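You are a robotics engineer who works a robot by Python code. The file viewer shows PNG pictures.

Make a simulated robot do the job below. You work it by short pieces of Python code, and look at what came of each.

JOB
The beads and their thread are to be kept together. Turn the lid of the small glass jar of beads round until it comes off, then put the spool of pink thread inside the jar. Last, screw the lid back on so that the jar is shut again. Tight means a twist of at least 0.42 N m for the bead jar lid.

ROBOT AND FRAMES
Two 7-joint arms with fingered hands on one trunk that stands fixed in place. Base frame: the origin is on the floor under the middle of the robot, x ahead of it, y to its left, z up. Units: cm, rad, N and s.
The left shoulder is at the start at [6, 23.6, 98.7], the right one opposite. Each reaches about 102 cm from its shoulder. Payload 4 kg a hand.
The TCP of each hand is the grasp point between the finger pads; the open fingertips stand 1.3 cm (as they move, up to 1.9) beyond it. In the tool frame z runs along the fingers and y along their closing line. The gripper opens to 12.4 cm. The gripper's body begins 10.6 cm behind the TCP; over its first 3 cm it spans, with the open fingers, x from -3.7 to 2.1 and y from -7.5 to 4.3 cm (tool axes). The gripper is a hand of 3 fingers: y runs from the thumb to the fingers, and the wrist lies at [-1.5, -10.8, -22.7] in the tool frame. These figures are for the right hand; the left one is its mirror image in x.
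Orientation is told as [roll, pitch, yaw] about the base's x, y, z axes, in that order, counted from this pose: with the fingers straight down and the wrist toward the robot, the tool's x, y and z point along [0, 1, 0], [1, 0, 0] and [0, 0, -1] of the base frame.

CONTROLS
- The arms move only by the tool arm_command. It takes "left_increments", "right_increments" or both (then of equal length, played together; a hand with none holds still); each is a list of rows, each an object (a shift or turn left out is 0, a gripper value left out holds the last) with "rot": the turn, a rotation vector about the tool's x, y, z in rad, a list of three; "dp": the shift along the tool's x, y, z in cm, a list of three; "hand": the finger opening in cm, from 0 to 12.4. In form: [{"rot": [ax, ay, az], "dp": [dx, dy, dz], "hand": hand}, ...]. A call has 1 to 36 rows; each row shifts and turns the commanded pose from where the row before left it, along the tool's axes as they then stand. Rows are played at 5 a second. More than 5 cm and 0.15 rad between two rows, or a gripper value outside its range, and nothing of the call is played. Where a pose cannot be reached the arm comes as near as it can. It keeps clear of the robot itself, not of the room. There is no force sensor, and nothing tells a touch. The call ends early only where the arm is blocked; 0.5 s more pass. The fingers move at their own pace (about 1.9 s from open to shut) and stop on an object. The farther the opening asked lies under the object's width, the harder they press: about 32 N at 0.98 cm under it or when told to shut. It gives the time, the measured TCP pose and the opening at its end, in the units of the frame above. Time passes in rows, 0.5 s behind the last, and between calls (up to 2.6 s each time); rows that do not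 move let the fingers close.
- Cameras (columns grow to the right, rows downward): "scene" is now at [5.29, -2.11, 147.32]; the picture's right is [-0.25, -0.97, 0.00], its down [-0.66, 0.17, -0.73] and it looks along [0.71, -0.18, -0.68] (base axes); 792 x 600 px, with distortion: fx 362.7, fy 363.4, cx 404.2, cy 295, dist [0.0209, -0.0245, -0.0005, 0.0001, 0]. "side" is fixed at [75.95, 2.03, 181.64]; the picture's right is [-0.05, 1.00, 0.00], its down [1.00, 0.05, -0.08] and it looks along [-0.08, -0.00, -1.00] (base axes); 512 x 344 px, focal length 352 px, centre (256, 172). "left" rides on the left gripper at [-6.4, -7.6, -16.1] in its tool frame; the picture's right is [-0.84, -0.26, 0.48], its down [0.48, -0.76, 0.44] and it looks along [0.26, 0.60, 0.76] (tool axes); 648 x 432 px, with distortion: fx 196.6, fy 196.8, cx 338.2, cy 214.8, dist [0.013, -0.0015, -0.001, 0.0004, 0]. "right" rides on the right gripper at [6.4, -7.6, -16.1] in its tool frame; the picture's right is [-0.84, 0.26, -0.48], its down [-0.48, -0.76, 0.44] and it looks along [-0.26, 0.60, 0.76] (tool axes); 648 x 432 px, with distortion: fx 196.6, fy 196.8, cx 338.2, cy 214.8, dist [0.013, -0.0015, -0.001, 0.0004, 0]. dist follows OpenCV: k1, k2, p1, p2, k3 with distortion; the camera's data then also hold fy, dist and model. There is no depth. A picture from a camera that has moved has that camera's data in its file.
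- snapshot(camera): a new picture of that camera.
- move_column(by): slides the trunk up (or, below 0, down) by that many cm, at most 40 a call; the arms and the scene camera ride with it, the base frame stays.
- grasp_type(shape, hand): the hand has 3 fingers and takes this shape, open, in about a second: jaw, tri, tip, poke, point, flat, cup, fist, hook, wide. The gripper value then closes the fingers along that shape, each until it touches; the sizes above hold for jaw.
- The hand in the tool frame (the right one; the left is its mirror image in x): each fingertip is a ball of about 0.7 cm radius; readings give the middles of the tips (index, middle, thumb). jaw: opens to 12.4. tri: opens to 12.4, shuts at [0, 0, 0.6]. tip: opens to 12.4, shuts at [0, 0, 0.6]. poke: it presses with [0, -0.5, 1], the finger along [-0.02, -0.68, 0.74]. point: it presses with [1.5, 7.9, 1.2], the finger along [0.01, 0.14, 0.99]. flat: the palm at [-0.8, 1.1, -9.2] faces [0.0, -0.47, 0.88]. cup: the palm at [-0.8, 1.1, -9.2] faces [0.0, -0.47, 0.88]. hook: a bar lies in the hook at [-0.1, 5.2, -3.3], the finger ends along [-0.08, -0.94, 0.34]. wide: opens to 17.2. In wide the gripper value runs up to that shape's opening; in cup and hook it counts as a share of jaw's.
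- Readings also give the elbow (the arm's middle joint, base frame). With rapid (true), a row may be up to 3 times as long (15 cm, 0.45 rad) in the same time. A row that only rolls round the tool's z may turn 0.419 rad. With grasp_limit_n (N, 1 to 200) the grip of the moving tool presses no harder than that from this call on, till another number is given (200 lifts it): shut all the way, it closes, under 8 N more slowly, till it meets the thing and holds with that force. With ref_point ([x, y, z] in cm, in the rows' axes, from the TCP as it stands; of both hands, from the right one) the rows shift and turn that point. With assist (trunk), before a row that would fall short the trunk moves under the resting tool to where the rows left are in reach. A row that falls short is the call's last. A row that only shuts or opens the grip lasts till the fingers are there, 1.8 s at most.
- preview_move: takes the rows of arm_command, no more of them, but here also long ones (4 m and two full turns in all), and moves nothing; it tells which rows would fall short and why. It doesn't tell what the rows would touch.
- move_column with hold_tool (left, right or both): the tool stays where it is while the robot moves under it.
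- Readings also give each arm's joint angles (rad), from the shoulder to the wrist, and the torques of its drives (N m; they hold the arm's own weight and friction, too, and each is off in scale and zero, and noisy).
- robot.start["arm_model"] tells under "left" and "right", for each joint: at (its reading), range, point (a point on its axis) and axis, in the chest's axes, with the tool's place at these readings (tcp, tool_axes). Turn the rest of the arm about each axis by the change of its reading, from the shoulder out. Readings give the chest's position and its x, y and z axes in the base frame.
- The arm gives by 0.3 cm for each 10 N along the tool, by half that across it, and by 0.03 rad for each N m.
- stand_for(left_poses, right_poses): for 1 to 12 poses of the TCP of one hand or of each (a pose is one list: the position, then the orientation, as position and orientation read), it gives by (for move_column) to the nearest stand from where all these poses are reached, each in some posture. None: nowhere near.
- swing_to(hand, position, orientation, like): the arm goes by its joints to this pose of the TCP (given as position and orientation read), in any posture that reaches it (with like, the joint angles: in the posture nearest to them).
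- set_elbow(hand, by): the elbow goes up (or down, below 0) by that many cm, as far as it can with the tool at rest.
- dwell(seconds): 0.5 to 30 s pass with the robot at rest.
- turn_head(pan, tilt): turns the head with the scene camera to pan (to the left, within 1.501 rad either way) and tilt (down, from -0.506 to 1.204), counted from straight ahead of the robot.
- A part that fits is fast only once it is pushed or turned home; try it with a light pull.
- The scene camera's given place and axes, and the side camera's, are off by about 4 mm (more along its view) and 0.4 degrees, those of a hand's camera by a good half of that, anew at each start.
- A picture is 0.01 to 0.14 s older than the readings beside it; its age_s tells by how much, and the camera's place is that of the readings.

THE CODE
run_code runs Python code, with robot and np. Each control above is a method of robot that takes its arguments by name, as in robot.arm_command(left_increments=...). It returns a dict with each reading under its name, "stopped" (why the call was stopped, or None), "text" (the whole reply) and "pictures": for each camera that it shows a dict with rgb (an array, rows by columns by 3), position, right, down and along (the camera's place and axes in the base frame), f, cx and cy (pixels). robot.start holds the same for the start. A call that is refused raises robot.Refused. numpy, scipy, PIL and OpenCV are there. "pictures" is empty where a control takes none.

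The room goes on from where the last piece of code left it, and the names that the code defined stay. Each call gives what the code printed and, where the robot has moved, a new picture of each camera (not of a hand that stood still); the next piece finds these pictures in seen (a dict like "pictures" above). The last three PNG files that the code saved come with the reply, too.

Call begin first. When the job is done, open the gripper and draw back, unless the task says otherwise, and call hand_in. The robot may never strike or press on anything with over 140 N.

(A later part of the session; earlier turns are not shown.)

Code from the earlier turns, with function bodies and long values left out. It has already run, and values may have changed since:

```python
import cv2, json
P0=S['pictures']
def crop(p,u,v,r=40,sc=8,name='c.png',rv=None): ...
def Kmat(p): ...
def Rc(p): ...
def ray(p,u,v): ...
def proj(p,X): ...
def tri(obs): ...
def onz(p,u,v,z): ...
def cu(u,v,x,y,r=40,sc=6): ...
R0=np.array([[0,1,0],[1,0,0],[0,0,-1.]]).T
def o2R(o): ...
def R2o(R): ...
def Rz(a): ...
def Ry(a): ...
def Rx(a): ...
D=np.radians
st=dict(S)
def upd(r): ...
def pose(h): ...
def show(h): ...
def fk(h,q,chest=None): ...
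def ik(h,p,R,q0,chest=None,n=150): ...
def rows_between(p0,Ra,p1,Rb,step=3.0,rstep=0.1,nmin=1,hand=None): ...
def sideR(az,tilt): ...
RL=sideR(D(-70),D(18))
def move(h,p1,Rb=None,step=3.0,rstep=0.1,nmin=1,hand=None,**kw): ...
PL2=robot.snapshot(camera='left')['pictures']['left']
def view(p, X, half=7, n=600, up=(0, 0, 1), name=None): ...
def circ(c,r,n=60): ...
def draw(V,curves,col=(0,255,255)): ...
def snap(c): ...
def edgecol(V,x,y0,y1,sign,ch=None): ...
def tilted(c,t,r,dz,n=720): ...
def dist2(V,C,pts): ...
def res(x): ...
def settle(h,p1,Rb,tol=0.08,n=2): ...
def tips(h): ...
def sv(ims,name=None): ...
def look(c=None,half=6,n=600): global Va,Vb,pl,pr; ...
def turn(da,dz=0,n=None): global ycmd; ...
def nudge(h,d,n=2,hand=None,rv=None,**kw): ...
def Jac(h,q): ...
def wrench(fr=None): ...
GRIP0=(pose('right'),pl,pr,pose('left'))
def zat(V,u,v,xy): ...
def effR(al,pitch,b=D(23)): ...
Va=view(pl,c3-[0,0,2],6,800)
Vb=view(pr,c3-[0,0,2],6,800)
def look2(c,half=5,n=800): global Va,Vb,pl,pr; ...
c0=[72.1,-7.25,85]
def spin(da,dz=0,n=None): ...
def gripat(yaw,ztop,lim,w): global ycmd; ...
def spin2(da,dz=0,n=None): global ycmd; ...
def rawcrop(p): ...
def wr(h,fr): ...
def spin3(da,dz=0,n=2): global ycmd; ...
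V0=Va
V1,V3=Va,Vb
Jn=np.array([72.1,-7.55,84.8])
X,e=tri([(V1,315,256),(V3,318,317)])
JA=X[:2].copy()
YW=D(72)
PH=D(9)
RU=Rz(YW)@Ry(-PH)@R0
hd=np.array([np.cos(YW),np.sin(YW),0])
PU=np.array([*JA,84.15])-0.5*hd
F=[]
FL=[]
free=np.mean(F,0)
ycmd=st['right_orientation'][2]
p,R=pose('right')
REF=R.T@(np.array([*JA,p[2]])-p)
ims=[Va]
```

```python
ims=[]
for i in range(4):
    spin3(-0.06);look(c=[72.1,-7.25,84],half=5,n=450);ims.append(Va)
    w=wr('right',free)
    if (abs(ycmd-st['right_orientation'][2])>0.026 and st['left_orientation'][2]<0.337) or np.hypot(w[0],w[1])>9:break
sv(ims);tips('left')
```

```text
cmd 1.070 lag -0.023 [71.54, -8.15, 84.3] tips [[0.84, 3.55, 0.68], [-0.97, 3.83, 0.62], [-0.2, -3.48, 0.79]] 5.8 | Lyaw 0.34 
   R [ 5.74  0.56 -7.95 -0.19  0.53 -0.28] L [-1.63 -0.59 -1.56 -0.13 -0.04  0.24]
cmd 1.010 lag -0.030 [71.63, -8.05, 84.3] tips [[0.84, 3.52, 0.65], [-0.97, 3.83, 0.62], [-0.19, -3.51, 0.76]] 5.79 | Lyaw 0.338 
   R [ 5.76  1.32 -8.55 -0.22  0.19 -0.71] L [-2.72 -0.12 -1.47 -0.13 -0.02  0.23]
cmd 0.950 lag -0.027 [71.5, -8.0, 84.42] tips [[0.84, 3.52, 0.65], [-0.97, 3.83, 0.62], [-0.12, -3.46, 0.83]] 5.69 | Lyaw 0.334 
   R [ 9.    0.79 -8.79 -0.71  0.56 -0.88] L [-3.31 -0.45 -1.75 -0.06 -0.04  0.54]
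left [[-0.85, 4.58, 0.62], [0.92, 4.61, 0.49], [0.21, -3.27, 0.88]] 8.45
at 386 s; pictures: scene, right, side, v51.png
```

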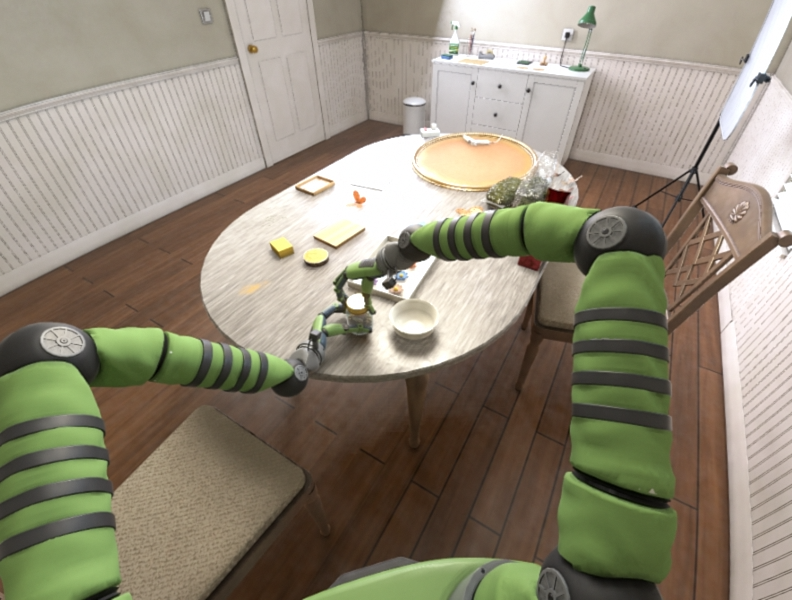

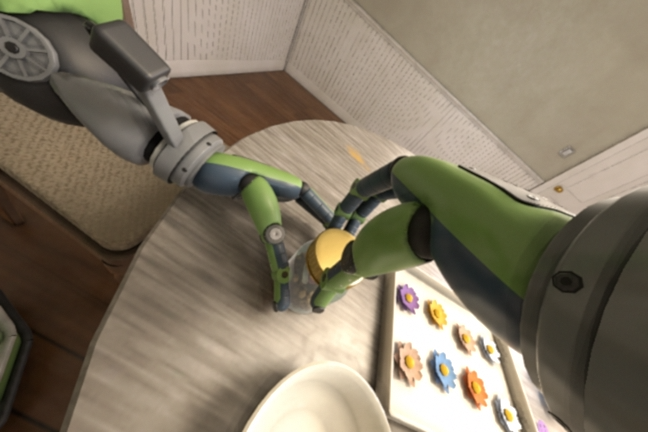

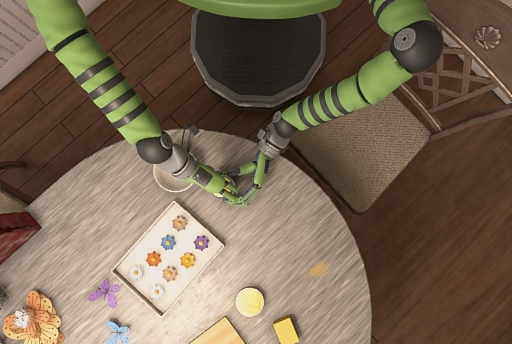

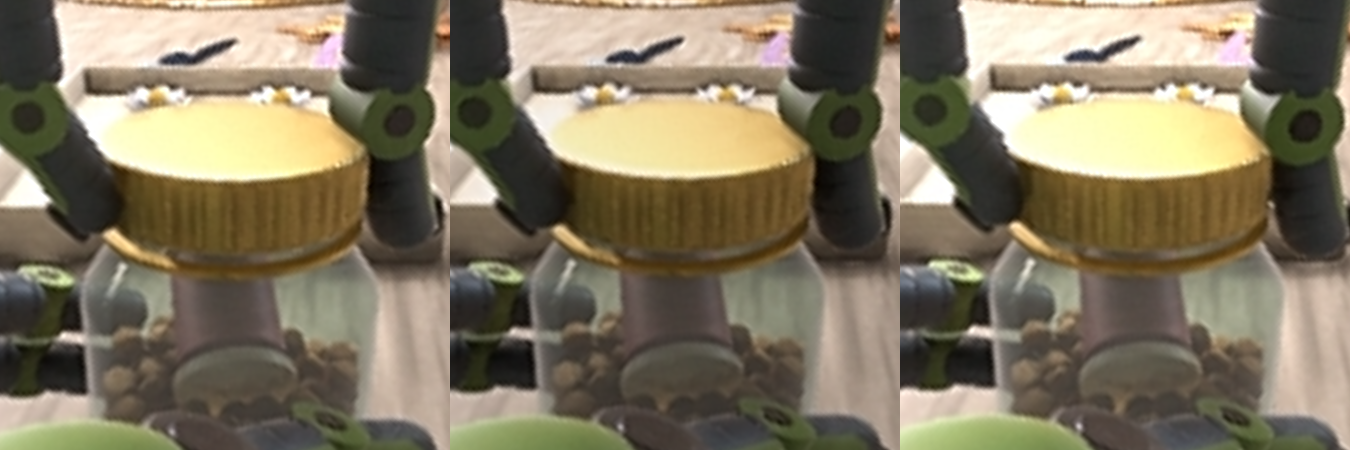

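```python
r=upd(robot.arm_command(right_increments=[{'hand':9.0},{}],grasp_limit_n=200))
nudge('right',[0,0,6],n=4,hand=10)
r=move('right',[74,-16,94],Rz(D(40))@R0,rstep=0.1,hand=12.3)
r=upd(robot.arm_command(left_increments=[{'hand':9.0},{},{'hand':12.0},{}],grasp_limit_n=200));tips('left')
pl=snap('left');Vend=view(pl,[72.1,-7.5,82],6,600)
p,R=pose('left')
r=move('left',p-RL[:,2]*8,step=1.5);r=move('left',p-RL[:,2]*12+[0,0,6],step=2);show('left')
pl=snap('left');pr=snap('right')
sv([view(GRIP0[1] if False else PL2,[71.1,-7.25,81],6,600),Vend,view(pr,[72.1,-7.5,81],6,600)])
```

```text
right [71.81, -8.08, 89.97] [-0.006, -0.154, 0.95] 10.12 [[0.79, 5.65, 0.53], [-0.93, 5.69, 0.53], [0.01, -5.79, 0.39]] [-9.53, -24.18, 7.3, -6.55, 0.21, -0.6, 0.08]
right err [-0.09 -0.2   0.18] [0.002 0.003 0.003]
left [[-0.83, 6.71, 0.46], [0.92, 6.74, 0.51], [0.01, -6.69, 0.27]] 11.62
left err [-0.1  -0.06  0.04] [-0.001  0.002  0.   ]
left err [ 0.01 -0.06  0.08] [0. 0. 0.]
left t 398.9 [67.45, 3.09, 88.59] [-1.246, -0.024, 0.356] w 11.62 q [0.384, 0.752, 0.503, 2.143, -0.353, -0.75, 0.796] tau [-6.44, -20.18, 7.27, -3.44, -0.66, -0.89, -0.1] elb [34.12, 41.57, 120.57]
at 399 s; pictures: scene, right, left, side, v52.png
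```

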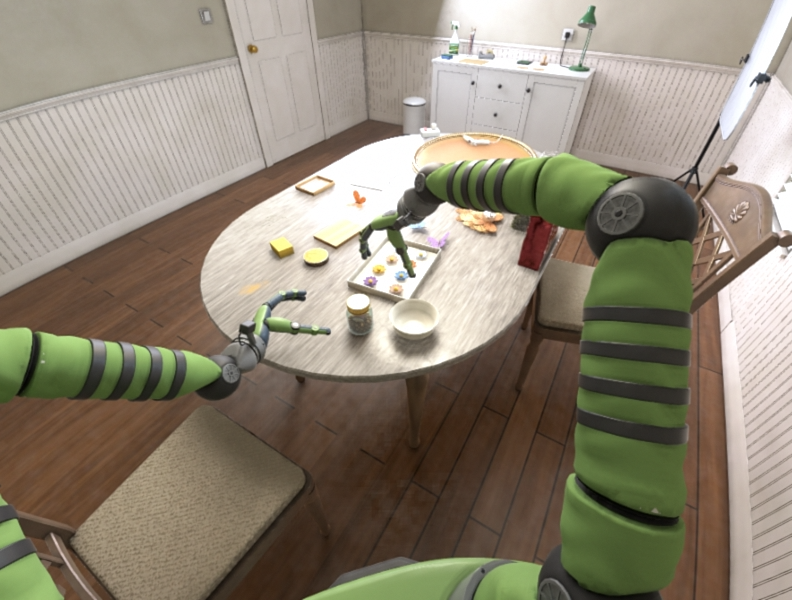

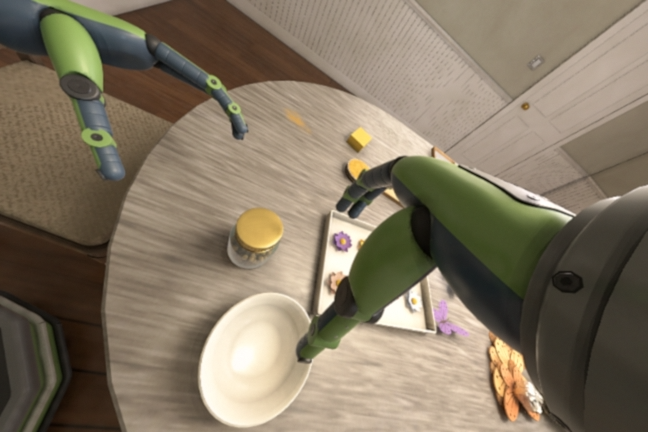

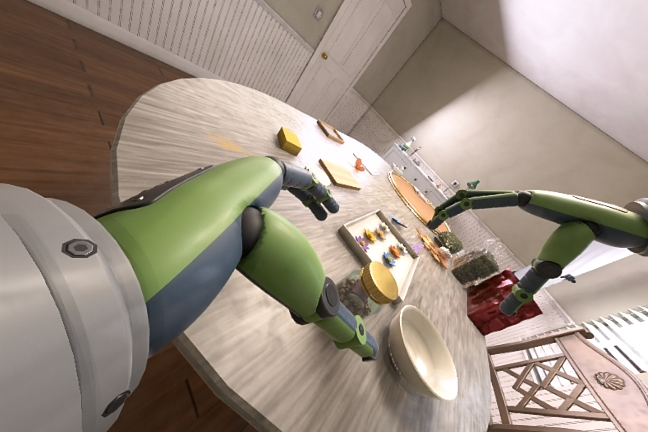

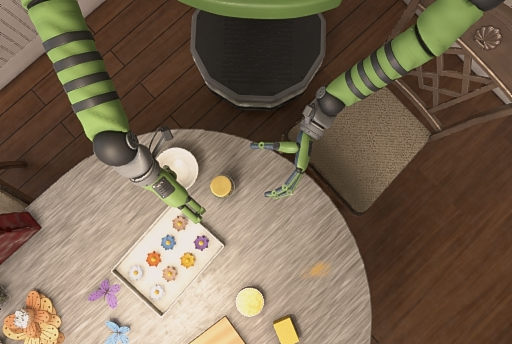

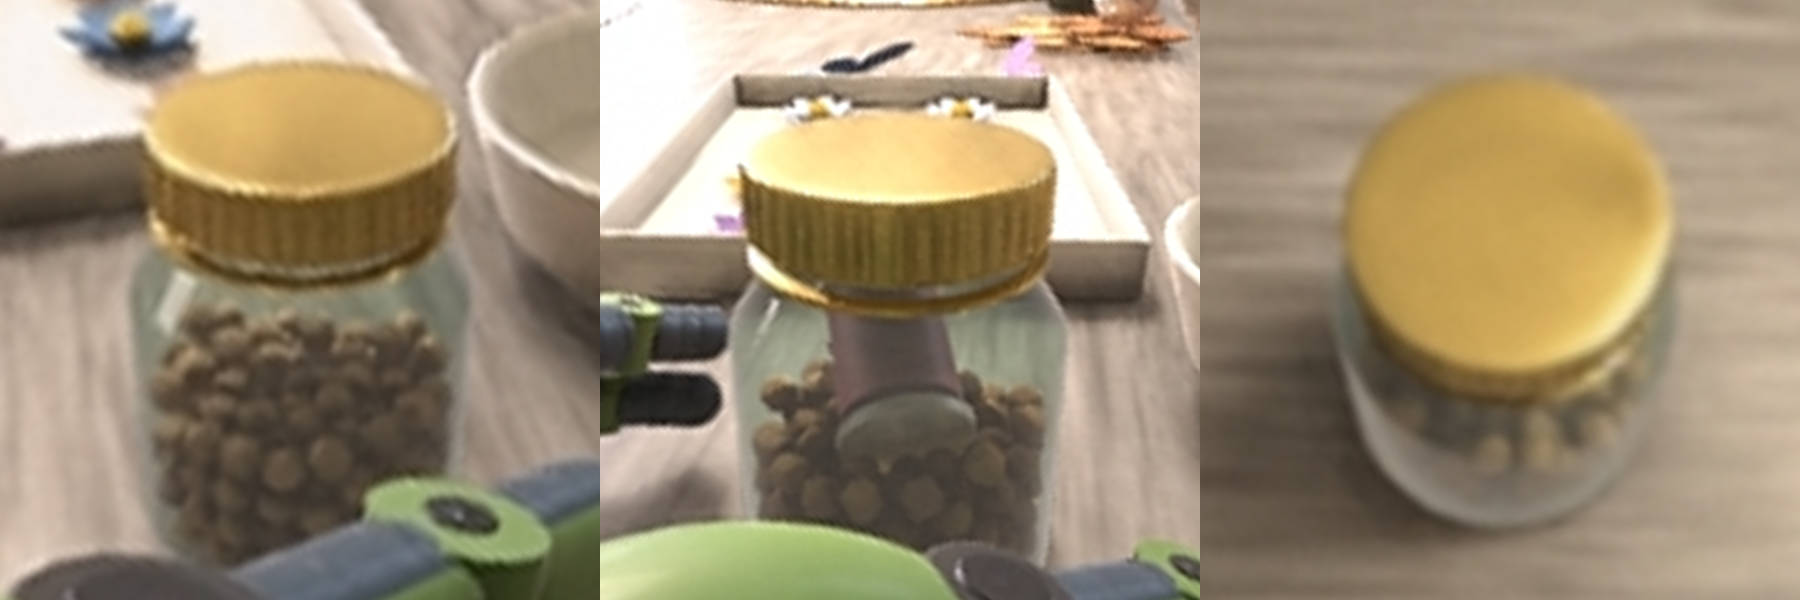

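```python
r=move('right',[56,-22,110],R0,step=2.5)
p,R=pose('left');r=move('left',p+[-3,5,10],R,step=2.5)
r=move('left',[56,21,112],R0,step=2.5);r=upd(robot.dwell(seconds=1));show('left');show('right')
pd=snap('side')
a=cv2.resize(P0['side']['rgb'],None,fx=1.7,fy=1.7);b=cv2.resize(pd['rgb'],None,fx=1.7,fy=1.7);sv([a,b])
```

```text
right err [ 0.28 -0.05  0.18] [-0.001 -0.     0.003]
left err [ 0.13  0.09 -0.31] [0. 0. 0.]
left err [-0.13 -0.18  0.  ] [ 0.001 -0.002 -0.003]
left t 407.9 [55.88, 20.81, 112.0] [0.001, -0.002, -0.003] w 11.62 q [1.08, 0.077, 1.475, 1.834, -0.764, 0.894, 0.625] tau [-3.67, -9.53, 4.29, -8.56, -0.43, -0.56, -0.06] elb [11.16, 38.38, 135.66]
right t 407.9 [56.28, -22.02, 110.19] [-0.001, 0.002, 0.004] w 12.38 q [-0.248, 0.016, 0.044, 1.868, -0.66, 0.787, 0.532] tau [-4.97, -9.47, 3.37, -8.41, -0.35, -0.83, 0.07] elb [10.54, -36.21, 136.38]
at 408 s; pictures: scene, right, left, side, v53.png
```

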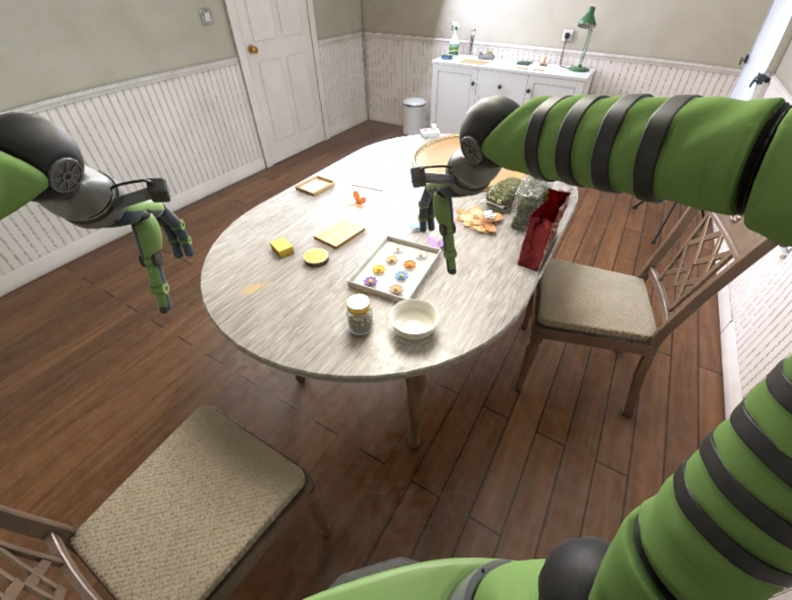

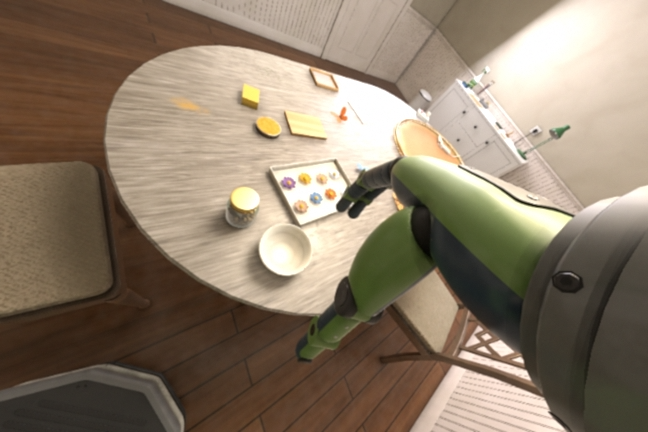

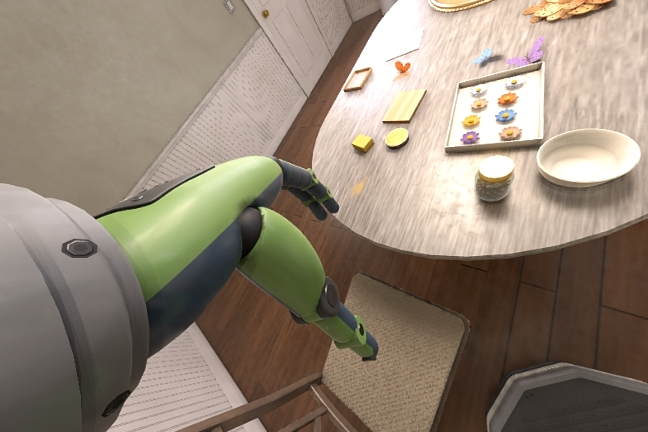

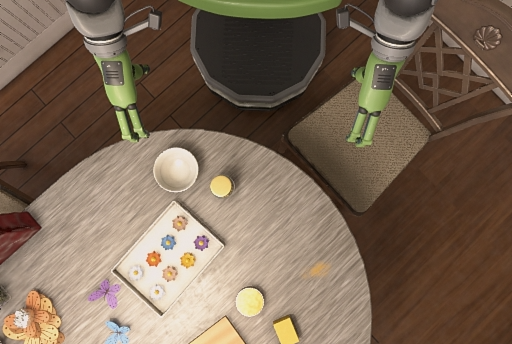

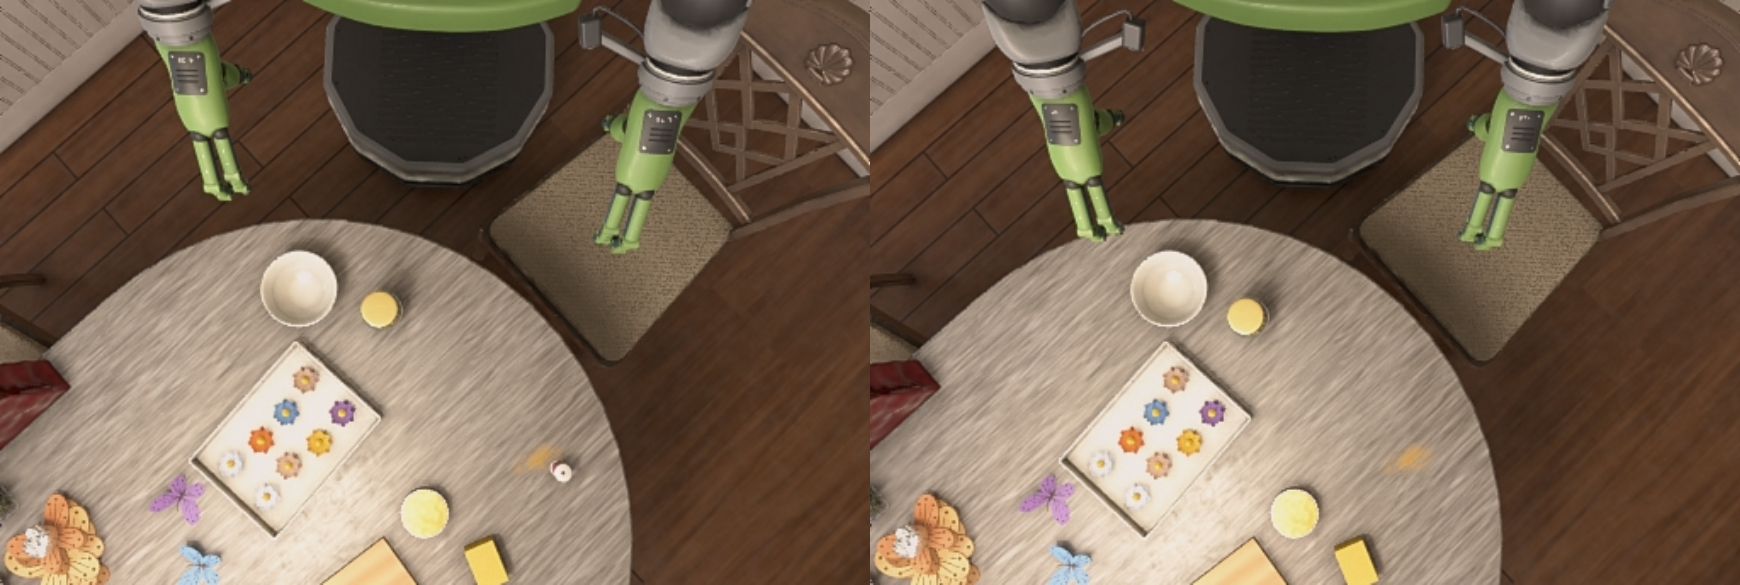

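Request:
hand_in()

```text
Handed in.
```

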